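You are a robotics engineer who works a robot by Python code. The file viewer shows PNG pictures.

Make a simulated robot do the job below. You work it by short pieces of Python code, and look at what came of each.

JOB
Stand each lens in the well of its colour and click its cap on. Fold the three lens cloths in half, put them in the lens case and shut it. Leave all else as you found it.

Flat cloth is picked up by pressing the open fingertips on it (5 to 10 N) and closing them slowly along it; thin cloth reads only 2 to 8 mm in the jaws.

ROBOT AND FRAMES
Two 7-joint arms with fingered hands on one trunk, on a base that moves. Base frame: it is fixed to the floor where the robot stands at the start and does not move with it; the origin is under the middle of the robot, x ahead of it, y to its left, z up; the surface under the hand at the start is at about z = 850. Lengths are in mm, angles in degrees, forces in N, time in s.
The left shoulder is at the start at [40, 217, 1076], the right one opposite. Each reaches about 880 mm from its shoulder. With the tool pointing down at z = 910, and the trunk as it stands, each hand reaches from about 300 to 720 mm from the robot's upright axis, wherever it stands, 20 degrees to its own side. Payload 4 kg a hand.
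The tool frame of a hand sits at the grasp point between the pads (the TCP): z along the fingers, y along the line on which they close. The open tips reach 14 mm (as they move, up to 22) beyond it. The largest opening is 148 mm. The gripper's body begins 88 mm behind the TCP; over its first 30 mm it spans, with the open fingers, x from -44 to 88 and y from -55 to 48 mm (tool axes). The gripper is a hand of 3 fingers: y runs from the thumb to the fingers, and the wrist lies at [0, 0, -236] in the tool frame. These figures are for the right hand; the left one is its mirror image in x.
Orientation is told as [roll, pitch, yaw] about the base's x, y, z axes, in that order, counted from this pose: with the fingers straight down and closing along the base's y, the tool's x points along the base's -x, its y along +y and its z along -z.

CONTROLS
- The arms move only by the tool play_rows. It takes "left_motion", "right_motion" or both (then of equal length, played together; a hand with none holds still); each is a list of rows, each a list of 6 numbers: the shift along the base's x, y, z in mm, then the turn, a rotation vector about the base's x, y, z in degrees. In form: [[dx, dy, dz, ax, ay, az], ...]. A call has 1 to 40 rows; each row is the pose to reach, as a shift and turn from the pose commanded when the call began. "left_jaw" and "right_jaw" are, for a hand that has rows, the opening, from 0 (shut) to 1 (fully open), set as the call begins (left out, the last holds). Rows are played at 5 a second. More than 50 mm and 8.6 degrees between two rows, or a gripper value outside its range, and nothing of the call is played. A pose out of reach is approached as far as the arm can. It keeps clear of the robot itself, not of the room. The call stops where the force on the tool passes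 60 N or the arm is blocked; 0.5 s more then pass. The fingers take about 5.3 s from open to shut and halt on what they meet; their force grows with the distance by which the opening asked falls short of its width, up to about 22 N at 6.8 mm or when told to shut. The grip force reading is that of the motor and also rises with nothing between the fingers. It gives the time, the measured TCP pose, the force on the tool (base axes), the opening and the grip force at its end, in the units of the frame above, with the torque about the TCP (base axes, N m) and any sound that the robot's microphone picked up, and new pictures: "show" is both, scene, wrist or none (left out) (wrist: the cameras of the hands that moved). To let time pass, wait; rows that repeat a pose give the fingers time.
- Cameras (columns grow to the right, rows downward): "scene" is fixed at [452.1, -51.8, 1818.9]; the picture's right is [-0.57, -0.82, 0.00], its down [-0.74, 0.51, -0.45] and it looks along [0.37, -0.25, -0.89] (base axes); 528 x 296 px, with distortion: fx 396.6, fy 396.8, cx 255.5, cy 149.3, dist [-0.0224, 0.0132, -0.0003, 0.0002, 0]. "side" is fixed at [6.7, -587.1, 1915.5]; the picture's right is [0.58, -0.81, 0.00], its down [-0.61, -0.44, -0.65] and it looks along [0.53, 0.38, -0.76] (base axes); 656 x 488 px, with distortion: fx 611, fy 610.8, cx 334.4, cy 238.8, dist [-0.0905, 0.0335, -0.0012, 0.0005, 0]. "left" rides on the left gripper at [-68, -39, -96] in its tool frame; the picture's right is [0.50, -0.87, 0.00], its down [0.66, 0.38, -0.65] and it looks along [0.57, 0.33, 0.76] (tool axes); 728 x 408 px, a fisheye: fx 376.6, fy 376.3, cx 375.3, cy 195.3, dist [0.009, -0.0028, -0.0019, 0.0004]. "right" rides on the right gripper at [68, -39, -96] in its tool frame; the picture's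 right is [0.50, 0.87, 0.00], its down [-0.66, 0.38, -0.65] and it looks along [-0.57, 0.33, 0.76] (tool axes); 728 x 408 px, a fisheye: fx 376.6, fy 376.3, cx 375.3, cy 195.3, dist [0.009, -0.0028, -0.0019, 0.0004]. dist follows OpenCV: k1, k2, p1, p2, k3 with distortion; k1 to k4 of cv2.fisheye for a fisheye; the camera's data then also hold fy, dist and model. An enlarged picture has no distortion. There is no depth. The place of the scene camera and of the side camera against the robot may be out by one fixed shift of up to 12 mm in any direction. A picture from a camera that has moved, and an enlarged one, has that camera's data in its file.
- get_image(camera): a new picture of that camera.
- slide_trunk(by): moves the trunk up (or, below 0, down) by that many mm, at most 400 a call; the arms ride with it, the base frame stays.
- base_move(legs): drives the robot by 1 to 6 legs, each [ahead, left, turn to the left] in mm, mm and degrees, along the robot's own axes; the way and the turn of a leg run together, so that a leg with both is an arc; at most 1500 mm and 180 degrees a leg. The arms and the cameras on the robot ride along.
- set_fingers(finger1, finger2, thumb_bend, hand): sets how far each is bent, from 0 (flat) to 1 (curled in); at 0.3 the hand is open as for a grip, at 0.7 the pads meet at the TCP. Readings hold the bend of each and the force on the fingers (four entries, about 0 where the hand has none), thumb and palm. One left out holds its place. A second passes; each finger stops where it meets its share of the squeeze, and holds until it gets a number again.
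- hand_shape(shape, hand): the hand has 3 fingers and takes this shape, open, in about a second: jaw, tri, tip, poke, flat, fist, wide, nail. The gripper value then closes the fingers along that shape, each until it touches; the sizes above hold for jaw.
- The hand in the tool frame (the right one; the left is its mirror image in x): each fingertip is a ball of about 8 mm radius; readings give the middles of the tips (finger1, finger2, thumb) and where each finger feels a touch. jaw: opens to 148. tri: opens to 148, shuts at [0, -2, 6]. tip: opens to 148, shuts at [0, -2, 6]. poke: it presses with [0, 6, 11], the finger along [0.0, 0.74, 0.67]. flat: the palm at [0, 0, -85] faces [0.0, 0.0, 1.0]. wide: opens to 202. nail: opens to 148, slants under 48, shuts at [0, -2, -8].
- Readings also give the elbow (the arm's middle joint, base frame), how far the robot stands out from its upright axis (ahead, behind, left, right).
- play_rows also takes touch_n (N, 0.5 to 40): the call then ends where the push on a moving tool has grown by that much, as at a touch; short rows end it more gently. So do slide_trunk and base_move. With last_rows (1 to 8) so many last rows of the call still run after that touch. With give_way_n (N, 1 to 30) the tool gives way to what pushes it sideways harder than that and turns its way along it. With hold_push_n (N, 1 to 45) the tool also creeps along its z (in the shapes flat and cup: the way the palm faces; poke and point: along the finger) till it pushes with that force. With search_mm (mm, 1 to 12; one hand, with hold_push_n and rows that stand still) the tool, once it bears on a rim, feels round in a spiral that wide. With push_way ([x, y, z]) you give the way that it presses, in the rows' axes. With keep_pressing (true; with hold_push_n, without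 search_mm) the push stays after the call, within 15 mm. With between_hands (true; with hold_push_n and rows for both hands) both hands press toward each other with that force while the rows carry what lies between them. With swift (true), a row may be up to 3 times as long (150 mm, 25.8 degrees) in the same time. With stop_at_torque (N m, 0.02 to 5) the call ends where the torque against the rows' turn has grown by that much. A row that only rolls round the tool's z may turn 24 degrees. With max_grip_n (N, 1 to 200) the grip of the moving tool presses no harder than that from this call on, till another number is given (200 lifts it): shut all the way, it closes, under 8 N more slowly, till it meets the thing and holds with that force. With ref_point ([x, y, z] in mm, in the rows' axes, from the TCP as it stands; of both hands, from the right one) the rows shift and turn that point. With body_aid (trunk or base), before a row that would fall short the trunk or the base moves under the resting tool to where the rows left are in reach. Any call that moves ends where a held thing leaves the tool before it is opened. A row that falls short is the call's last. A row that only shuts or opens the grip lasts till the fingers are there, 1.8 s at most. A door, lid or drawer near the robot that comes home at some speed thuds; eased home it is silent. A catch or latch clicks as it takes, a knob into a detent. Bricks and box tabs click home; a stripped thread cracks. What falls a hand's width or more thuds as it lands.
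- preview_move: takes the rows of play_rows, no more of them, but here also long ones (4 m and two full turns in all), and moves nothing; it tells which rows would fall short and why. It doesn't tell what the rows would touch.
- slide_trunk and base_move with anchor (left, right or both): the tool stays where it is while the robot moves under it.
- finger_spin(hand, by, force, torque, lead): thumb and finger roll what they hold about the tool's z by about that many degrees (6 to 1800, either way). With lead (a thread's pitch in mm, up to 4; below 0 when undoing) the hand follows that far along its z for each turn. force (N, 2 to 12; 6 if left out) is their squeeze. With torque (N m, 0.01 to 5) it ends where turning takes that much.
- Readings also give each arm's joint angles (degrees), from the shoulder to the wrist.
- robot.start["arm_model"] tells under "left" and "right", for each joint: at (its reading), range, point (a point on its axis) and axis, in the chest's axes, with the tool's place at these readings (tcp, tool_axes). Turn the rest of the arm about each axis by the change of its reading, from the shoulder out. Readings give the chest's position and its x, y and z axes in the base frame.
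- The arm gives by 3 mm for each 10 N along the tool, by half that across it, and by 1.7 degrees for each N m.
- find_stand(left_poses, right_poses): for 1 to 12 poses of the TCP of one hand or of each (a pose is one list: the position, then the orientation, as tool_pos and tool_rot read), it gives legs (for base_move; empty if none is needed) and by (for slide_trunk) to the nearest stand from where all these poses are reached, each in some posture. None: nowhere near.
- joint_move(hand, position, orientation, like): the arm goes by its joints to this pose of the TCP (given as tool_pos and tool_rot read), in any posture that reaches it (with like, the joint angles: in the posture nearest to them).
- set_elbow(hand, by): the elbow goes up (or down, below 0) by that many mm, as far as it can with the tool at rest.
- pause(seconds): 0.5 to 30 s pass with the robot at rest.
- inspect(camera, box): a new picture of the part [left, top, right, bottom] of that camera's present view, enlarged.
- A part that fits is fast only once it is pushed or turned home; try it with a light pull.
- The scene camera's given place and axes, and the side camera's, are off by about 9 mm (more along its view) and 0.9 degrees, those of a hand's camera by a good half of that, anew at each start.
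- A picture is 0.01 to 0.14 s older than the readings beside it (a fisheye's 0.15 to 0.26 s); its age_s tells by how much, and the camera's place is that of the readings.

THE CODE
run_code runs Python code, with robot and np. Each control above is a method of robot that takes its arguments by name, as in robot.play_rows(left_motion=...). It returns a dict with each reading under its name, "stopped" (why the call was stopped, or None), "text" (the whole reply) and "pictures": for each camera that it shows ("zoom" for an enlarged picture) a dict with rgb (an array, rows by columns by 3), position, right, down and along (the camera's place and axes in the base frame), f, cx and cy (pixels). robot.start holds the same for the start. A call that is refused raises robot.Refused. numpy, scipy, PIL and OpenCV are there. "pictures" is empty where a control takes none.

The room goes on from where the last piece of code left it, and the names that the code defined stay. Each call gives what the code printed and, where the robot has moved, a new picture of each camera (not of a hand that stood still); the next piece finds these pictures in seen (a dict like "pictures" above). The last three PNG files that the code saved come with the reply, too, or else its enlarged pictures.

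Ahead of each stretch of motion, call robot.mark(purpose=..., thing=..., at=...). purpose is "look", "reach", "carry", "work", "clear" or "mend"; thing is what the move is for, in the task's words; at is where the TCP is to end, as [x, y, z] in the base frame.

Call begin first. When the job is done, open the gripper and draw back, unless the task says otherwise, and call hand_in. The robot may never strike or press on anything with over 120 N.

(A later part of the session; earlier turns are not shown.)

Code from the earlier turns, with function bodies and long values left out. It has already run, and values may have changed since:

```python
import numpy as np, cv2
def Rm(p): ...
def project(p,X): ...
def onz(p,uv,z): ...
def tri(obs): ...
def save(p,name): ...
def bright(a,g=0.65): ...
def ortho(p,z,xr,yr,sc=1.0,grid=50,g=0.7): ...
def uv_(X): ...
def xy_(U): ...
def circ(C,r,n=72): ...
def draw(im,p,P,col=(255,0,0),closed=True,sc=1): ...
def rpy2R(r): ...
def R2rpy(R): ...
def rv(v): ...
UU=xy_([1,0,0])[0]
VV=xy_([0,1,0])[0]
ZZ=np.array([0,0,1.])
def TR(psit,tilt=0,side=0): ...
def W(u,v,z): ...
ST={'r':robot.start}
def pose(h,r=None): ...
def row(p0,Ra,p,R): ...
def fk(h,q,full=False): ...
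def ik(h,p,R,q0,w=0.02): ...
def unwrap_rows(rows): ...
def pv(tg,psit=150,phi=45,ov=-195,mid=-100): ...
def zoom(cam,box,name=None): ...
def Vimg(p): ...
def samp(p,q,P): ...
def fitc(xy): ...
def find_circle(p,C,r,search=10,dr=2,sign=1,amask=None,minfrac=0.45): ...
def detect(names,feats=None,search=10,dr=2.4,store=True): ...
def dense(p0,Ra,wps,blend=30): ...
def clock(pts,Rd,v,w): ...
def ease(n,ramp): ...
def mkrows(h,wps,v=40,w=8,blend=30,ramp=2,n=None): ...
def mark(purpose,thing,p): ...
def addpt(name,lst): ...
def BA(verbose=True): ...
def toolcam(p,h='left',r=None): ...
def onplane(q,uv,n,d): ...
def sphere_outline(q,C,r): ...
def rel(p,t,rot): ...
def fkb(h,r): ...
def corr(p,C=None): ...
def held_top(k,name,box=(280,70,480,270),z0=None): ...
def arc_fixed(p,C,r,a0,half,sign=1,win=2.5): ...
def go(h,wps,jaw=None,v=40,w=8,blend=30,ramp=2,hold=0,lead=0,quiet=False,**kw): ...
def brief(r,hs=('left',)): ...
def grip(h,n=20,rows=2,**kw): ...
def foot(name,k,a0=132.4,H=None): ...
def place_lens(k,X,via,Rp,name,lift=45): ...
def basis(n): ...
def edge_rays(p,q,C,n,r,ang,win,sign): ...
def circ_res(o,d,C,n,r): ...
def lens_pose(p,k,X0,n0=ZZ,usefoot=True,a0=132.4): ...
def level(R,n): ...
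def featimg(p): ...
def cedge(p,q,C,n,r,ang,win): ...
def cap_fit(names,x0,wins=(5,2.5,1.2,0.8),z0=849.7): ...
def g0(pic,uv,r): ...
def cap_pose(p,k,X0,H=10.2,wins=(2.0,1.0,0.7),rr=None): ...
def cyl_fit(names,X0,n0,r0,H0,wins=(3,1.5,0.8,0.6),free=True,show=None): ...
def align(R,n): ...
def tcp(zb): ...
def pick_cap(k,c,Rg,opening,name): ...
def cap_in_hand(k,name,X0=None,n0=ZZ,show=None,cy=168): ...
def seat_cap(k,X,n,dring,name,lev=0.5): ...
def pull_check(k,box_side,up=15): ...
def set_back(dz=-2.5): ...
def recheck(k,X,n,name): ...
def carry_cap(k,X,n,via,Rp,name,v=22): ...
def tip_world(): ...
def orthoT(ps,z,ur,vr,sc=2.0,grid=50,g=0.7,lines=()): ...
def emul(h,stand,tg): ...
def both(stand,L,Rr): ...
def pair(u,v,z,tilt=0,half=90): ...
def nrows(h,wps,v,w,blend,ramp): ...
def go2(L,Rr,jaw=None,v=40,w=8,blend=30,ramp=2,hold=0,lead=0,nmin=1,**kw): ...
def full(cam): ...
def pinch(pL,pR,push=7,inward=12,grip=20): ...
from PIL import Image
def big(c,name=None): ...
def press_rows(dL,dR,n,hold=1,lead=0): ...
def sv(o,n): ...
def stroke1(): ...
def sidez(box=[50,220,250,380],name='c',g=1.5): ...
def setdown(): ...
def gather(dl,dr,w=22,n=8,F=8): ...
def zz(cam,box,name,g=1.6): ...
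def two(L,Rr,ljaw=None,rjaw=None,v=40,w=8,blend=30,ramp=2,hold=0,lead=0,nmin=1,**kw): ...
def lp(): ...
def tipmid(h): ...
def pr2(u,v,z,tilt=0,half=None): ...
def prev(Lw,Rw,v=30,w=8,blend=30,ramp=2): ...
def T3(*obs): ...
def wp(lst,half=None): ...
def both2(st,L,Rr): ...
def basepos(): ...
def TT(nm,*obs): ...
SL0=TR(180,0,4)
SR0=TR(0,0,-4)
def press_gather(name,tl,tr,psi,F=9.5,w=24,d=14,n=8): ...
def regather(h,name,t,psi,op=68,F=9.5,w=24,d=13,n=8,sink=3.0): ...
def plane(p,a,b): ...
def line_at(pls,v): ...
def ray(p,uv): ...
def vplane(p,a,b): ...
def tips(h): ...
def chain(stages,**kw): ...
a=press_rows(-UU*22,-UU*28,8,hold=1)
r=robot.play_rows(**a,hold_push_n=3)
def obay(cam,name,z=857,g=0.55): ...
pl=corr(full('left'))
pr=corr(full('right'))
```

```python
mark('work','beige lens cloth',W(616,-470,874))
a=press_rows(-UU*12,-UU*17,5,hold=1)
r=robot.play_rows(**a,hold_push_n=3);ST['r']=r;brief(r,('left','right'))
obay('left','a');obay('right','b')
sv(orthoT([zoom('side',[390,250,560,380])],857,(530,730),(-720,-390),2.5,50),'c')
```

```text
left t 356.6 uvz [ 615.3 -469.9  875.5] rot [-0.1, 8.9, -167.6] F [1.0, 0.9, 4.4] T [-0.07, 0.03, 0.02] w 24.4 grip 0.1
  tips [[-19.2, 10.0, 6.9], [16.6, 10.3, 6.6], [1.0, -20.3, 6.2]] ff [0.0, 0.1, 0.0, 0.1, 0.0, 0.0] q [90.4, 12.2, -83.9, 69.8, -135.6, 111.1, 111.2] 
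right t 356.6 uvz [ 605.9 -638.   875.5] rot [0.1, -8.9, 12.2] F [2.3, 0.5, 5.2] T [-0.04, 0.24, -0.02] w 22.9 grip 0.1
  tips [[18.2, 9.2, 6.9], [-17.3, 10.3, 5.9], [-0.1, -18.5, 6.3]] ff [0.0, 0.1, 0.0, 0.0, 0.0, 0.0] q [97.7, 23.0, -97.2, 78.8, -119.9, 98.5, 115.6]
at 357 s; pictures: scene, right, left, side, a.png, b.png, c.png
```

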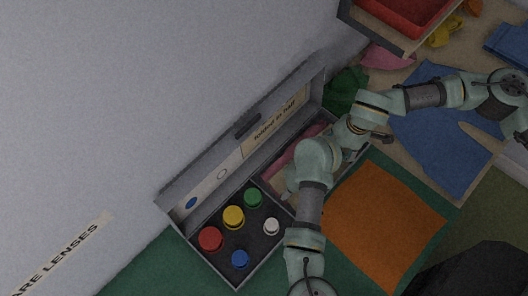

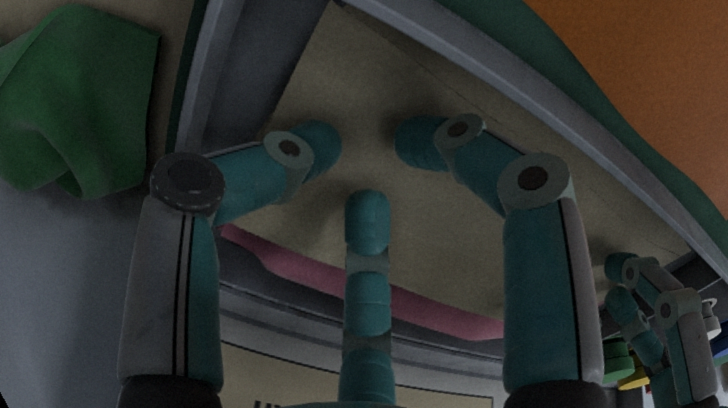

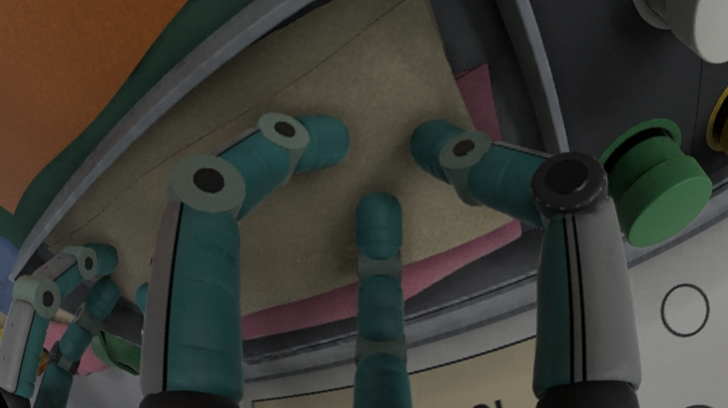

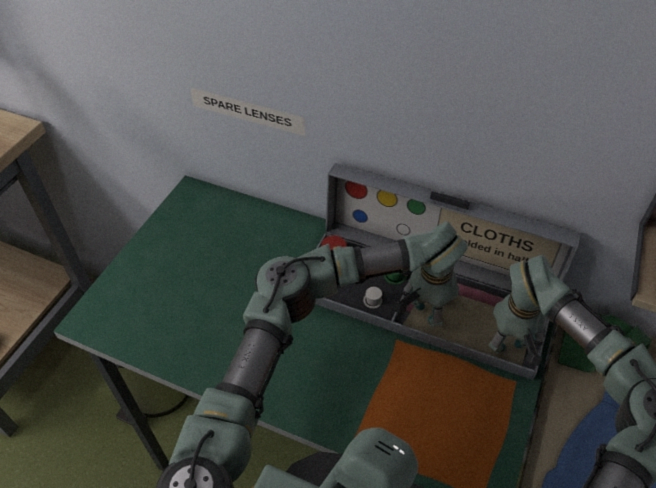

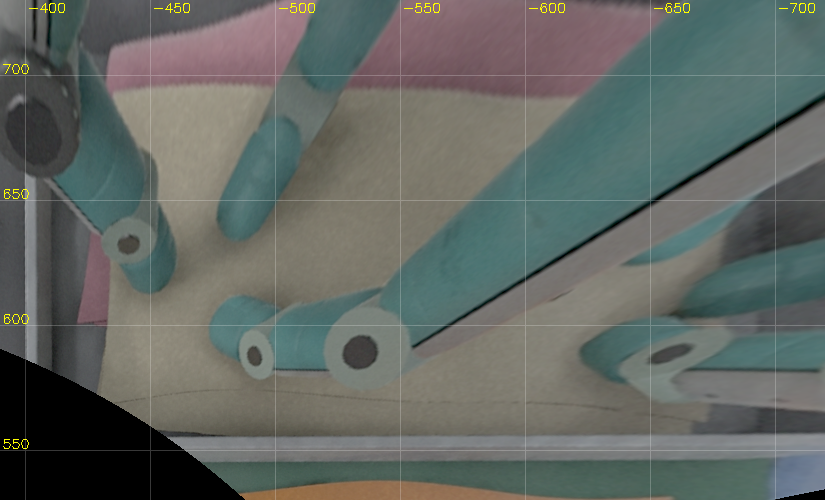

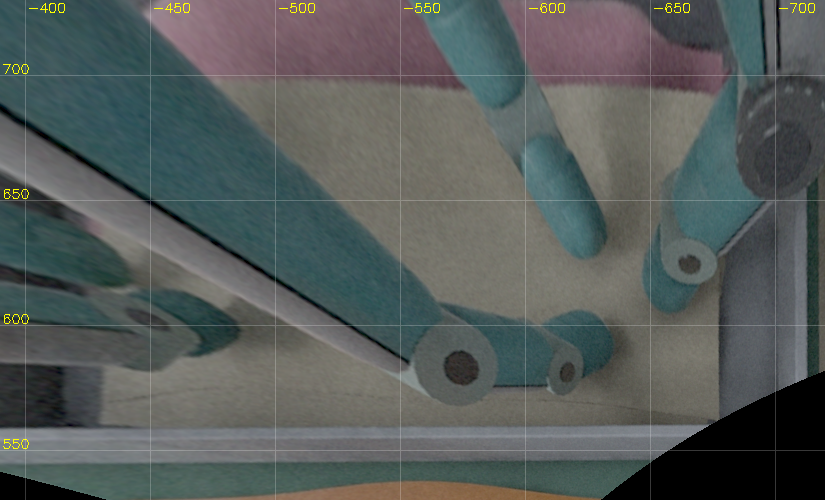

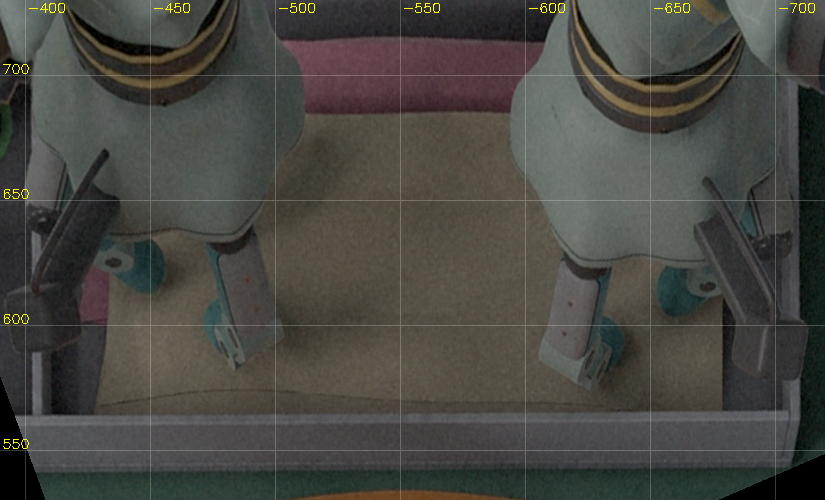

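```python
L=[(W(615,-470,925),TR(180,8),20),(W(430,-432,930),SL0,25),(W(408,-424,903),SL0)]
Rr=[(W(606,-638,925),TR(0,8),20),(W(426,-680,930),SR0,25),(W(406,-688,903),SR0)]
prev(L,Rr,v=30,blend=25)
mark('reach','orange lens cloth',L[-1][0])
two(L,Rr,ljaw=74,rjaw=74,v=30,blend=25,ramp=2,hold=3,max_grip_n=20)
sv(orthoT([full('left')],852,(250,560),(-710,-390),2.5,50),'a');sv(orthoT([full('right')],852,(250,560),(-710,-390),2.5,50),'b');sv(orthoT([zoom('scene',[250,90,470,296])],854,(250,730),(-730,-390),1.8,50),'c')
```

```text
11 every row is in reach
left fingertips at the last pose, as now bent (base frame): [[474.0, -340.0, 894.0], [509.0, -333.0, 895.0], [486.0, -307.0, 897.0]]
right fingertips at the last pose, as now bent (base frame): [[525.0, -580.0, 893.0], [559.0, -572.0, 894.0], [548.0, -604.0, 896.0]]
left t 360.5 uvz [ 409.  -424.7  901.1] rot [-3.6, -0.1, -167.8] F [-0.5, -0.2, 0.0] T [0.03, -0.09, 0.01] w 74.5 grip 0.1
  tips [[-38.8, 23.2, 6.1], [38.7, 21.5, 6.3], [0.0, -46.0, 6.1]] ff [0.1, 0.1, 0.1, 0.0, 0.0, 0.0] q [91.8, 26.3, -80.3, 116.2, -129.7, 128.0, 134.8] 
right t 360.5 uvz [ 405.9 -688.5  900.7] rot [-4.1, 0.0, 12.9] F [1.2, 0.5, 0.0] T [-0.06, 0.19, 0.0] w 74.2 grip 0.0
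  tips [[39.0, 23.2, 5.3], [-39.3, 22.1, 6.1], [-0.4, -45.0, 6.2]] ff [0.0, 0.0, 0.1, 0.1, 0.1, 0.0] q [103.5, 39.3, -95.3, 121.4, -116.7, 111.5, 134.2] 
   left_mean force : [0.1, -0.07, 0.21]
   right_mean force : [0.83, 0.3, 0.16]
at 360 s; pictures: scene, right, left, side, a.png, b.png, c.png
```

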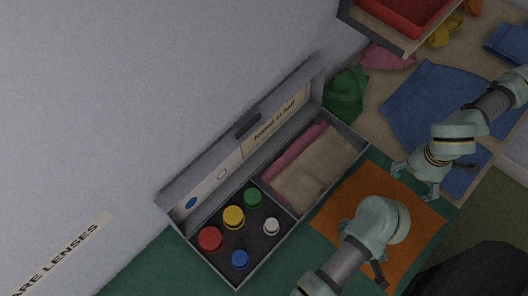

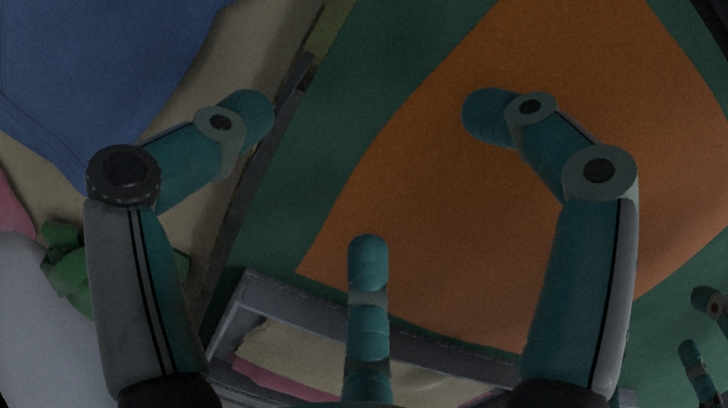

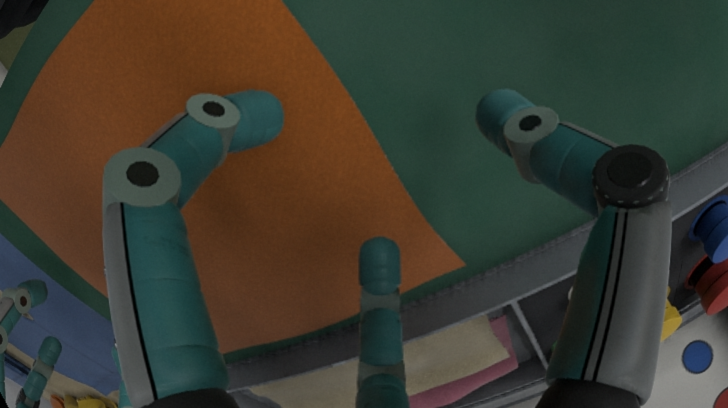

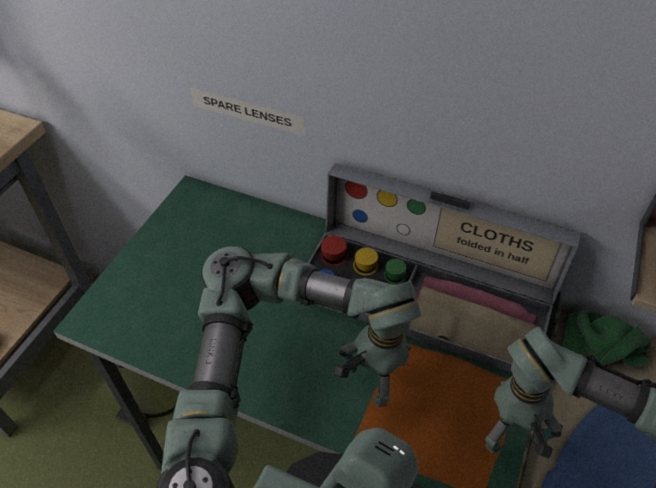

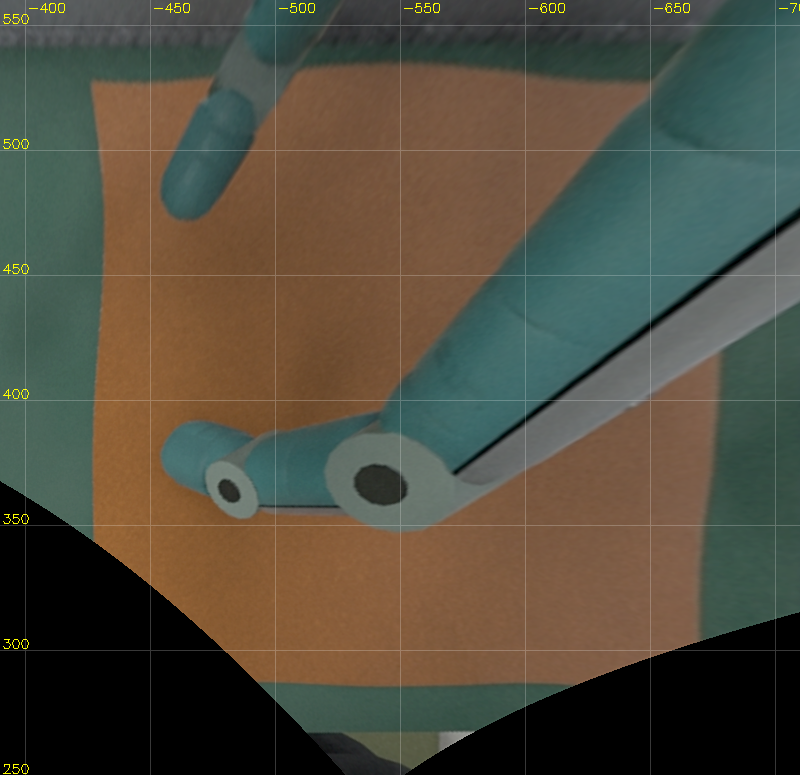

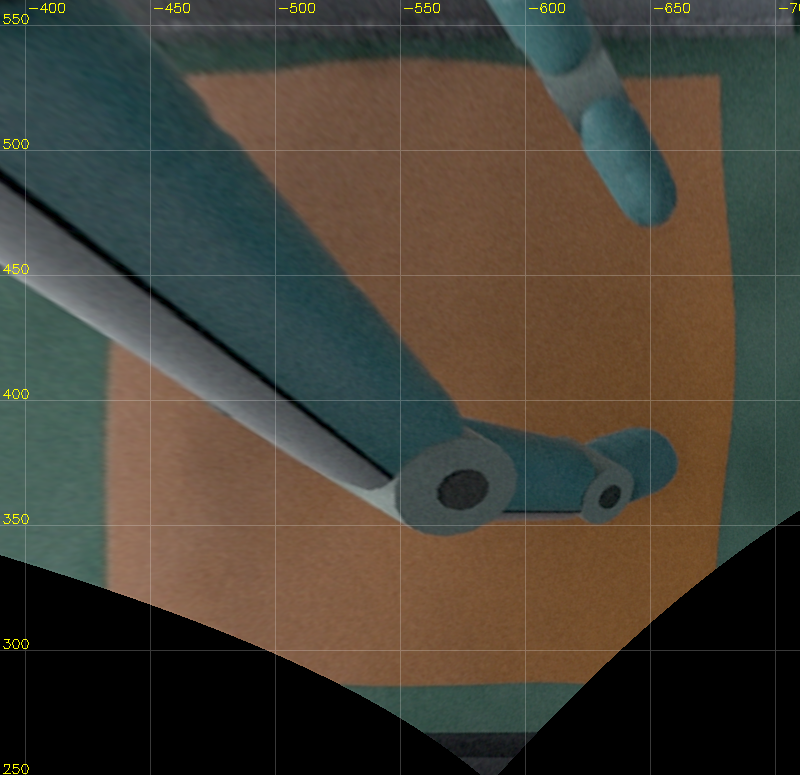

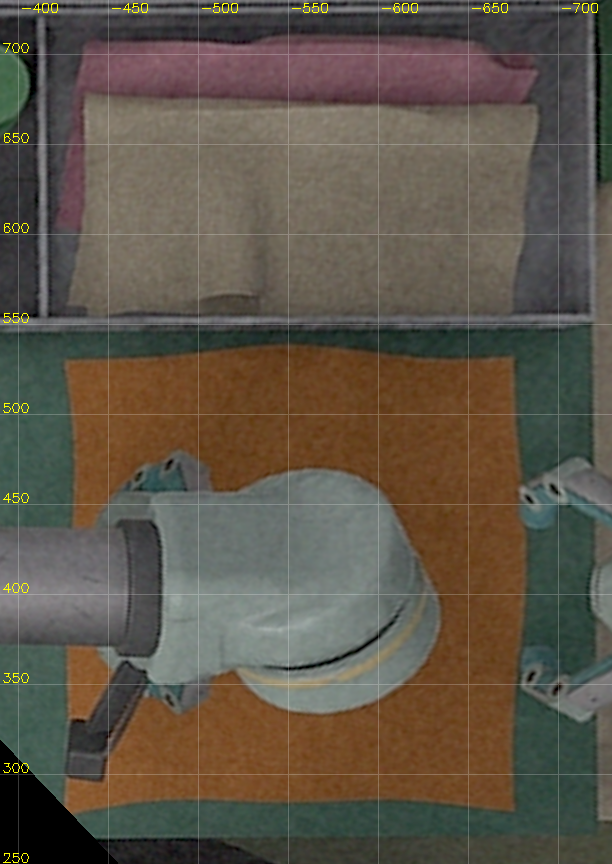

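```python
print(ST['r']['time'],uv_(pose('left')[0])[0].round(1),uv_(pose('right')[0])[0].round(1),basepos())
zs=zoom('scene',[250,105,370,225]);Image.fromarray(np.clip(zs['rgb']*1.7,0,255).astype(np.uint8)).save('/tmp/a.png')
zc=sidez([395,255,555,375],'b',1.9)
sc=corr(zoom('scene',[290,140,470,296]))
sv(orthoT([zoom('scene',[290,140,470,296])],852,(250,560),(-710,-390),2.5,50),'c')
```

```text
360.5 [ 409.  -424.7  901.1] [ 405.9 -688.5  900.7] (array([  -3.2, -515.6]), 12.2)
at 360 s; pictures: a.png, b.png, c.png
```

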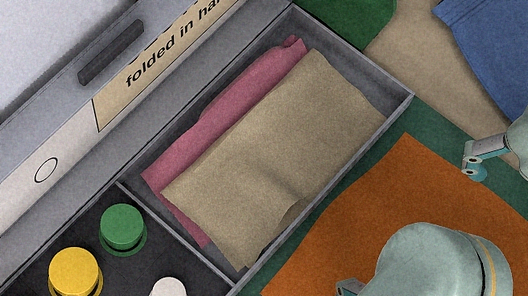

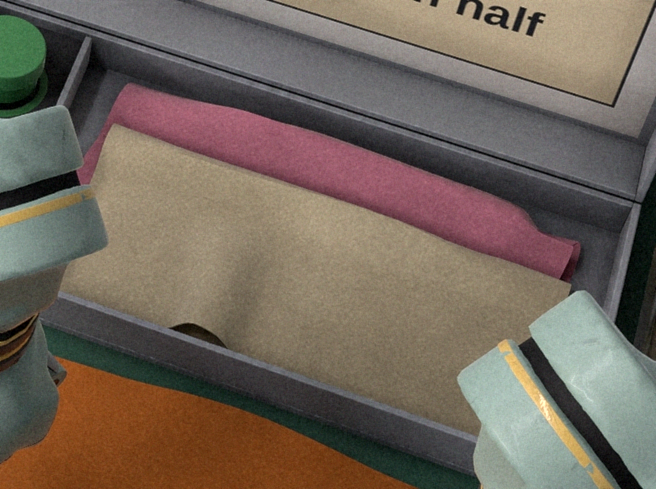

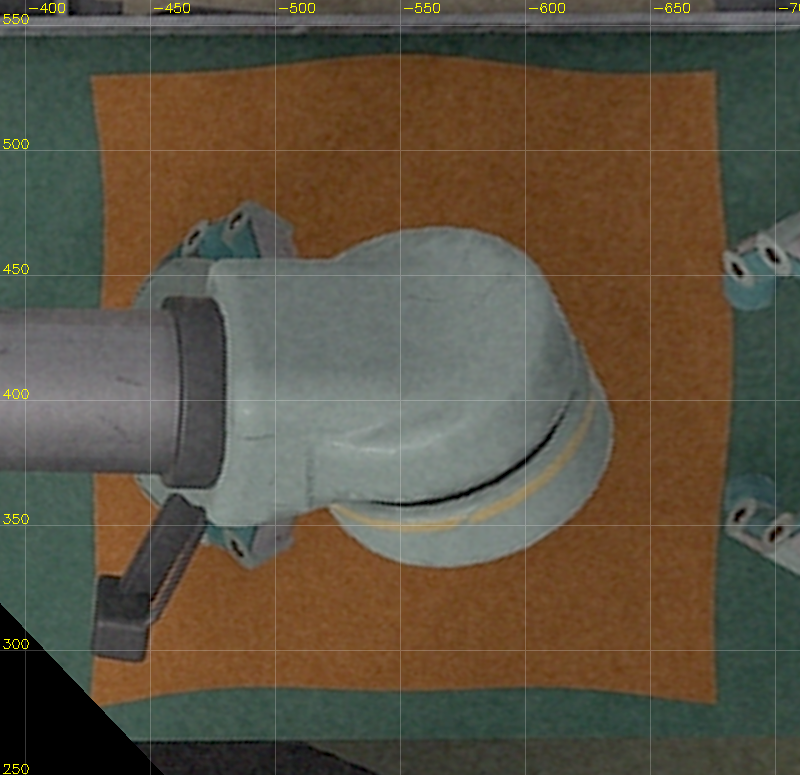

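```python
s1=corr(zoom('scene',[340,60,460,180]));Image.fromarray(np.clip(s1['rgb']*1.6,0,255).astype(np.uint8)).save('/tmp/a.png')
s2=corr(zoom('side',[520,330,656,440]));Image.fromarray(np.clip(s2['rgb']*1.6,0,255).astype(np.uint8)).save('/tmp/b.png')
s3=corr(zoom('right',[60,0,400,330]));Image.fromarray(np.clip(s3['rgb']*2.2,0,255).astype(np.uint8)).save('/tmp/c.png')
sc=corr(full('scene'));sd=corr(full('side'))
TT('trousers corner',(sc,(380,107)),(sd,(607,391)))
```

```text
trousers corner [ 607.7 -860.1  811.9] [2.9, 2.9]
at 360 s; pictures: a.png, b.png, c.png
```

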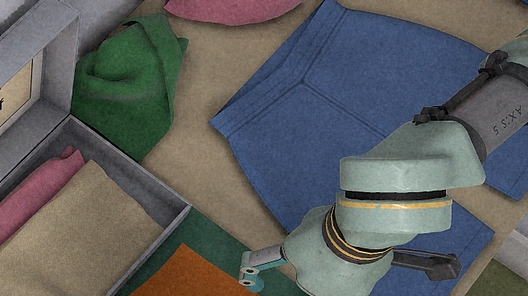

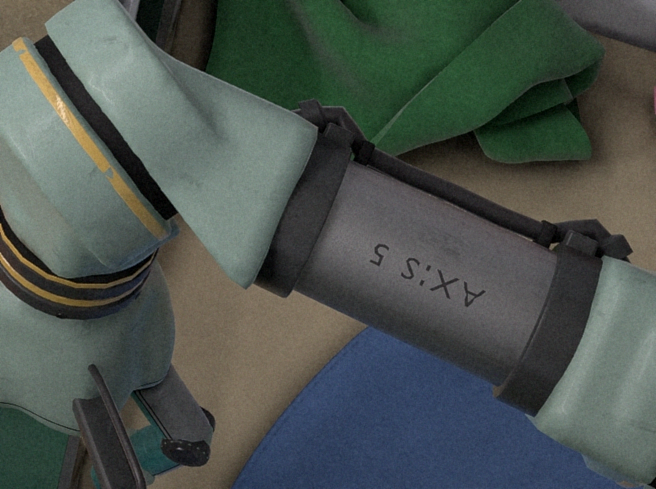

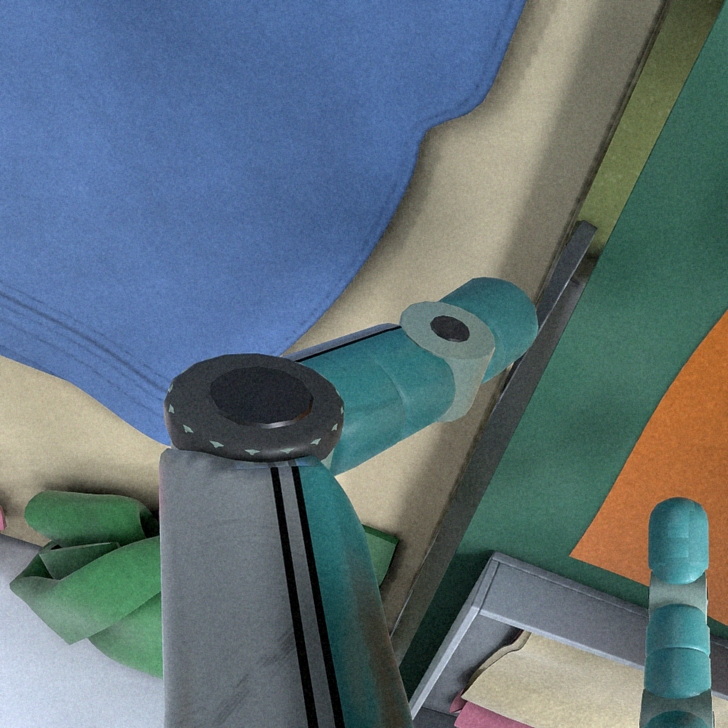

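```python
def press_gather2(name,tl,tr,psi,F=9.5,w=24,d=14,n=9,sl=2.2,sr=1.4):
    Rl=TR(180+psi,0,4);Rq=TR(psi,0,-4)
    mark('reach',name,tl)
    two([(tl+ZZ*12,Rl,6),(tl,Rl)],[(tr+ZZ*12,Rq,6),(tr,Rq)],v=12,blend=6)
    r=robot.play_rows(left_motion=[[0]*6]*5,right_motion=[[0]*6]*5,hold_push_n=F,max_grip_n=20);ST['r']=r;brief(r,('left','right'))
    mark('work',name,tl-VV*d)
    a=press_rows(-VV*d-ZZ*sl,VV*d-ZZ*sr,n,hold=1)
    r=robot.play_rows(**a,left_jaw=w/148,right_jaw=w/148,hold_push_n=F,max_grip_n=20);ST['r']=r;brief(r,('left','right'))
press_gather2('orange lens cloth',W(408.5,-423.5,867.3),W(409,-687.5,867.3),-1)
print(tips('left'),tips('right'))
big('left');big('right');zc=sidez([340,310,560,488])
```

```text
left t 361.7 uvz [ 409.2 -423.4  867.8] rot [-4.3, 0.0, -168.4] F [-0.5, -0.9, 1.5] T [0.08, -0.14, 0.0] w 74.5 grip 0.1
  tips [[-38.8, 23.2, 6.1], [38.7, 21.5, 6.3], [0.0, -46.0, 6.1]] ff [0.0, 0.0, 0.0, 0.0, 0.0, 0.0] q [88.5, 26.4, -82.7, 117.0, -132.7, 125.7, 135.8] 
right t 361.7 uvz [ 409.1 -687.2  867.8] rot [-4.0, 0.1, 11.4] F [-0.2, 0.0, 2.3] T [0.06, 0.06, 0.03] w 74.2 grip 0.1
  tips [[39.0, 23.2, 5.3], [-39.3, 22.1, 6.1], [-0.4, -45.0, 6.2]] ff [0.0, 0.0, 0.1, 0.1, 0.1, 0.1] q [99.3, 39.1, -96.6, 121.3, -120.0, 109.0, 137.2] 
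left t 363.0 uvz [ 408.9 -423.6  867.1] rot [-3.9, 0.0, -168.3] F [0.6, -0.6, 10.3] T [-0.25, -0.08, 0.07] w 74.5 grip 0.1
  tips [[-38.8, 23.2, 6.1], [38.5, 21.2, 4.7], [0.0, -46.0, 6.1]] ff [0.0, 0.0, 0.0, 0.1, 0.0, 0.0] q [88.1, 26.6, -82.5, 116.9, -132.7, 125.3, 135.8] 
right t 363.0 uvz [ 409.2 -686.9  867.2] rot [-3.6, -0.1, 11.4] F [0.3, -0.3, 9.2] T [0.23, 0.05, 0.01] w 74.2 grip 0.0
  tips [[39.0, 22.4, 5.6], [-39.3, 22.1, 6.1], [-0.4, -45.0, 6.2]] ff [0.0, 0.1, 0.1, 0.0, 0.0, 0.0] q [98.9, 39.3, -96.3, 121.1, -120.0, 108.6, 137.1] 
   left_mean force : [0.3, -0.78, 7.32]
   right_mean force : [0.13, 0.07, 7.54]
left t 365.6 uvz [ 408.3 -435.7  864.5] rot [-4.3, 0.2, -168.2] F [-2.0, 5.5, 18.1] T [0.0, -0.02, 0.02] w 21.9 grip 0.1
  tips [[-13.7, 7.2, 4.4], [13.3, 6.8, 3.4], [0.4, -23.5, 7.1]] ff [2.9, 0.4, 0.1, 0.1, 2.7, 0.0] q [88.0, 24.3, -82.9, 115.8, -133.3, 125.5, 136.9] [[-9.4, 10.2, 12.9], [9.3, 9.9, 14.0], [-0.6, -25.1, 15.9]]
right t 365.6 uvz [ 407.6 -672.7  865. ] rot [-4.0, 0.1, 11.5] F [-0.2, -1.0, 4.4] T [0.0, 0.17, 0.03] w 27.1 grip 0.1
  tips [[20.8, 10.2, 4.1], [-14.6, 8.0, 4.0], [1.1, -19.3, 5.6]] ff [0.1, 0.0, 0.0, 0.0, 0.0, 0.1] q [98.4, 36.9, -96.1, 120.6, -120.3, 109.0, 138.7] 
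[[ 394.5 -442.4  859.5]
 [ 421.5 -442.4  860.6]
 [ 408.9 -411.8  859.2]] [[ 386.9 -662.5  860.2]
 [ 422.3 -665.2  860.4]
 [ 406.1 -692.3  860.8]]
at 366 s; pictures: scene, right, left, side, v_left.png, v_right.png, c.png
```

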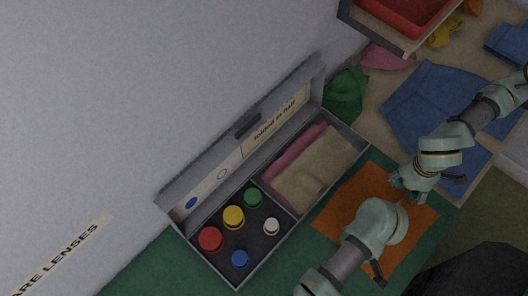

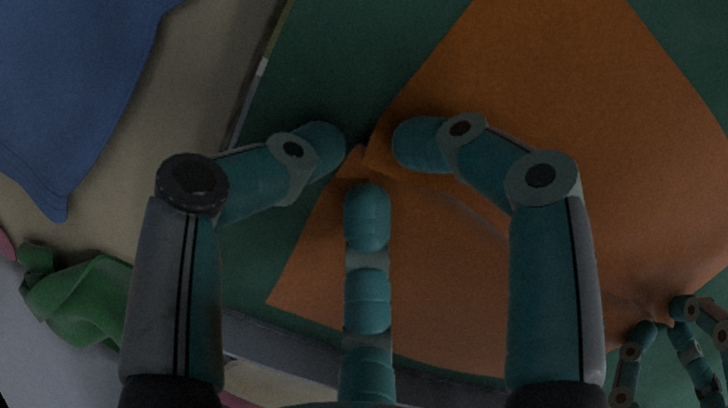

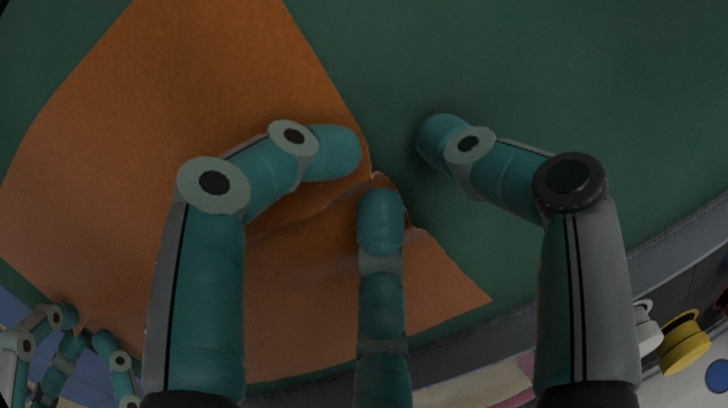

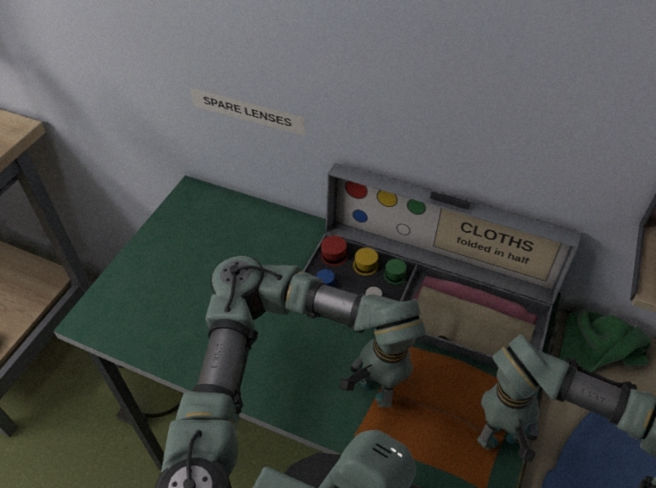

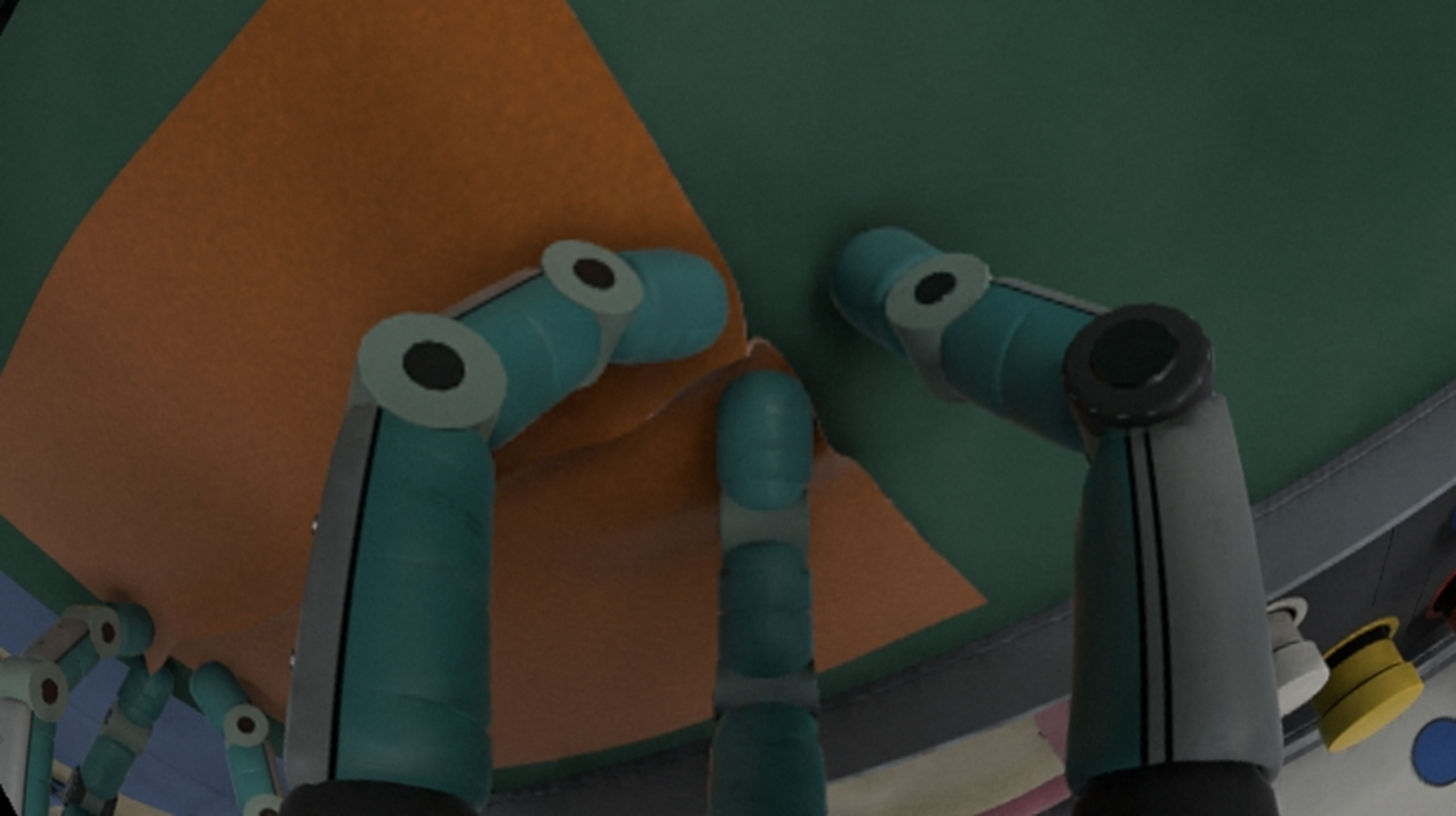

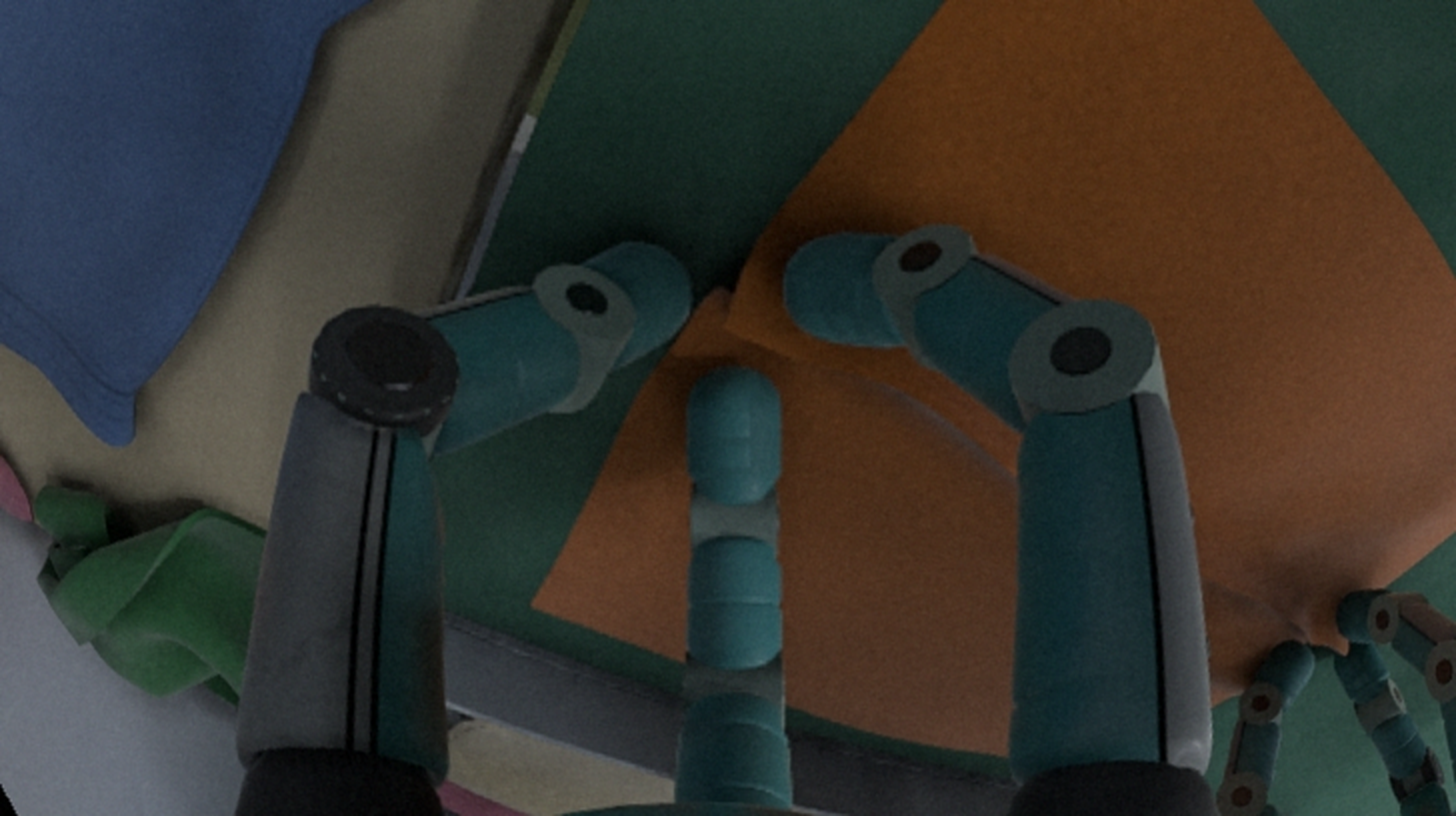

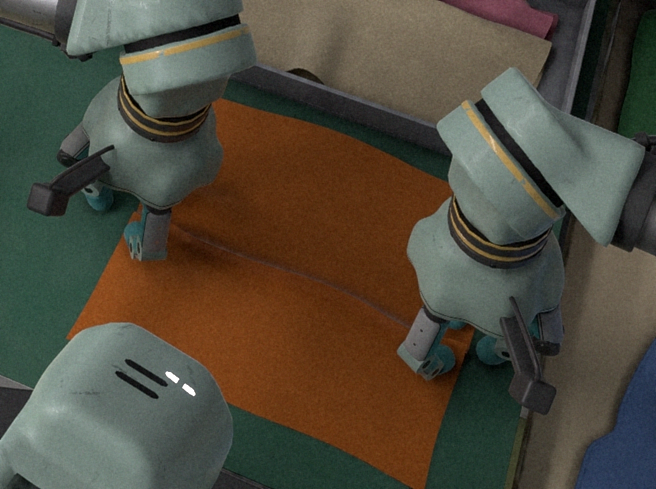

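```python
za=corr(zz('left',[280,100,460,280],'a',1.9));zb=corr(zz('right',[590,260,728,380],'b',2.4));zr=corr(zz('right',[290,90,470,270],'c',2.4))
pl=corr(full('left'));pr=corr(full('right'))
for nm,(p_,px) in dict(BL=(pl,(493,301)),BR=(pr,(266,302))).items(): print(nm,uv_(onz(p_,px,852))[0].round(1))
print('FR',uv_(onz(zc,(425,489),852))[0].round(1),'FL',uv_(onz(zc,(66,336),852))[0].round(1))
```

```text
BL [ 523.2 -427.2  852. ]
BR [ 522.5 -677.8  852. ]
FR [ 302.2 -676.9  852. ] FL [ 304.6 -425.1  852. ]
at 366 s; pictures: a.png, b.png, c.png
```

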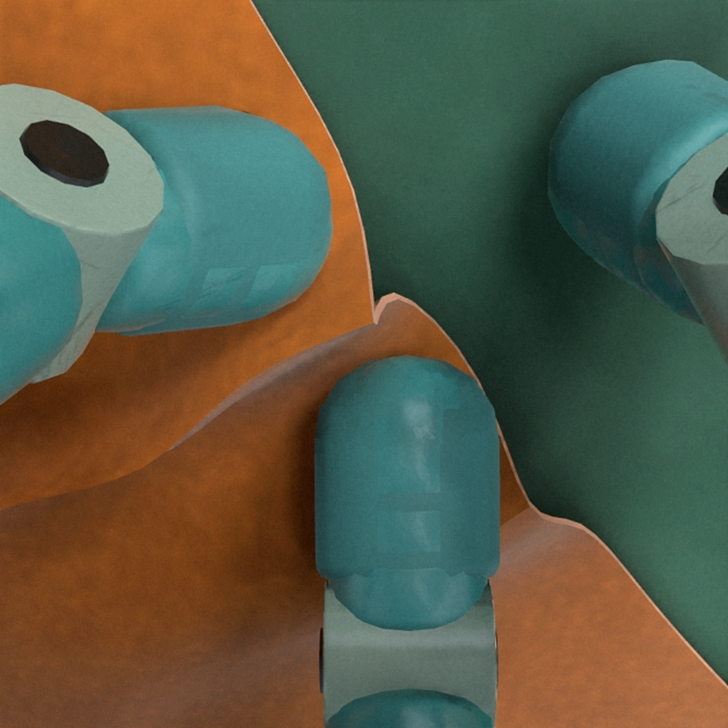

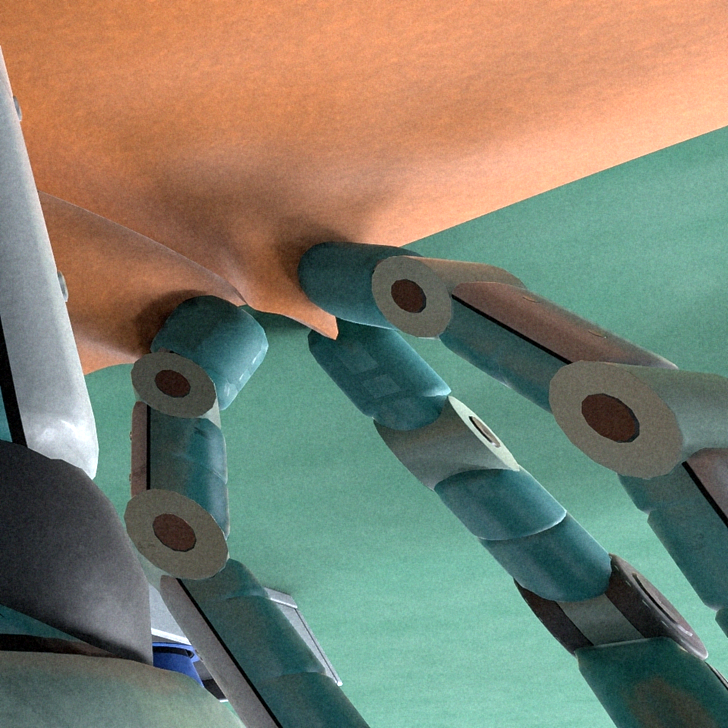

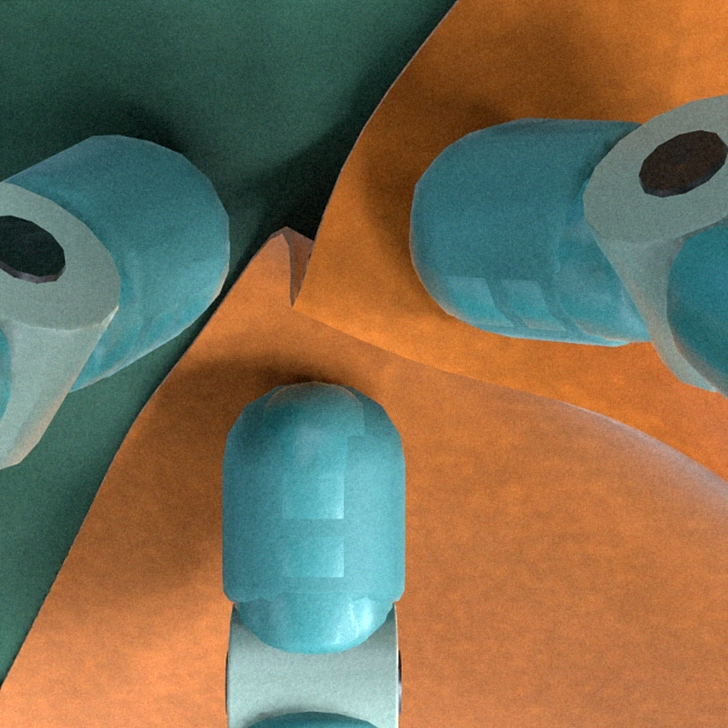

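```python
mark('work','orange lens cloth',pose('right')[0])
r=robot.set_fingers(finger1=0.725,finger2=0.725,hand='right');ST['r']=r;brief(r,('right',));print(r['right_bend'],tips('right'))
mark('reach','orange lens cloth',W(408,-446,868))
d1=ZZ*10.5;d2=ZZ*10.5-VV*5;d3=ZZ*10.5-VV*10
r=robot.play_rows(left_motion=[list(x)+[0,0,0] for x in (d1*0.6,d1,d2,d3,d3)],left_jaw=28/148);ST['r']=r;brief(r,('left','right'));print(tips('left'),tips('right'))
za=corr(zz('left',[280,100,460,280],'a',1.9));zb=corr(zz('right',[590,260,728,380],'b',2.4));zr=corr(zz('right',[290,90,470,270],'c',2.4))
```

```text
right t 367.5 uvz [ 407.  -671.   866.2] rot [-3.8, 0.1, 11.5] F [-3.0, 3.0, 7.5] T [0.06, 0.19, -0.02] w 12.3 grip 0.0
  tips [[10.3, 5.7, 5.9], [-8.1, 3.4, 4.6], [0.3, -20.3, 5.8]] ff [0.0, 0.0, 0.0, 0.0, 0.1, 0.0] q [98.4, 36.8, -96.0, 120.4, -120.1, 108.9, 138.7] 
   right_mean force : [-2.2, 2.05, 7.27]
[0.68, 0.7, 0.64] [[ 396.8 -665.5  860. ]
 [ 415.2 -668.   861.4]
 [ 406.4 -691.6  861.8]]
left t 369.0 uvz [ 408.6 -446.1  868.8] rot [-4.2, 0.1, -168.3] F [0.7, 1.0, 1.5] T [-0.13, -0.07, 0.02] w 28.8 grip 0.1
  tips [[-20.7, 11.2, 6.9], [25.0, 12.9, 7.9], [0.5, -21.8, 6.1]] ff [0.1, 0.0, 0.1, 0.0, 0.0, 0.0] q [88.5, 22.6, -82.7, 114.9, -133.0, 125.9, 137.4] 
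right t 369.0 uvz [ 407.6 -671.2  866.2] rot [-3.8, 0.3, 11.6] F [-3.8, 3.2, 8.3] T [0.04, 0.24, -0.02] w 12.2 grip 0.1
  tips [[10.3, 5.7, 5.9], [-8.1, 3.4, 4.6], [0.3, -20.3, 5.8]] ff [0.0, 0.0, 0.1, 0.0, 0.0, 0.1] q [98.4, 36.8, -95.9, 120.6, -119.9, 109.0, 138.8] 
[[ 387.8 -456.5  861.1]
 [ 433.5 -458.6  860. ]
 [ 409.4 -423.9  864.3]] [[ 397.3 -665.7  860. ]
 [ 415.7 -668.2  861.3]
 [ 407.  -691.8  861.8]]
at 370 s; pictures: scene, right, left, side, a.png, b.png, c.png
```

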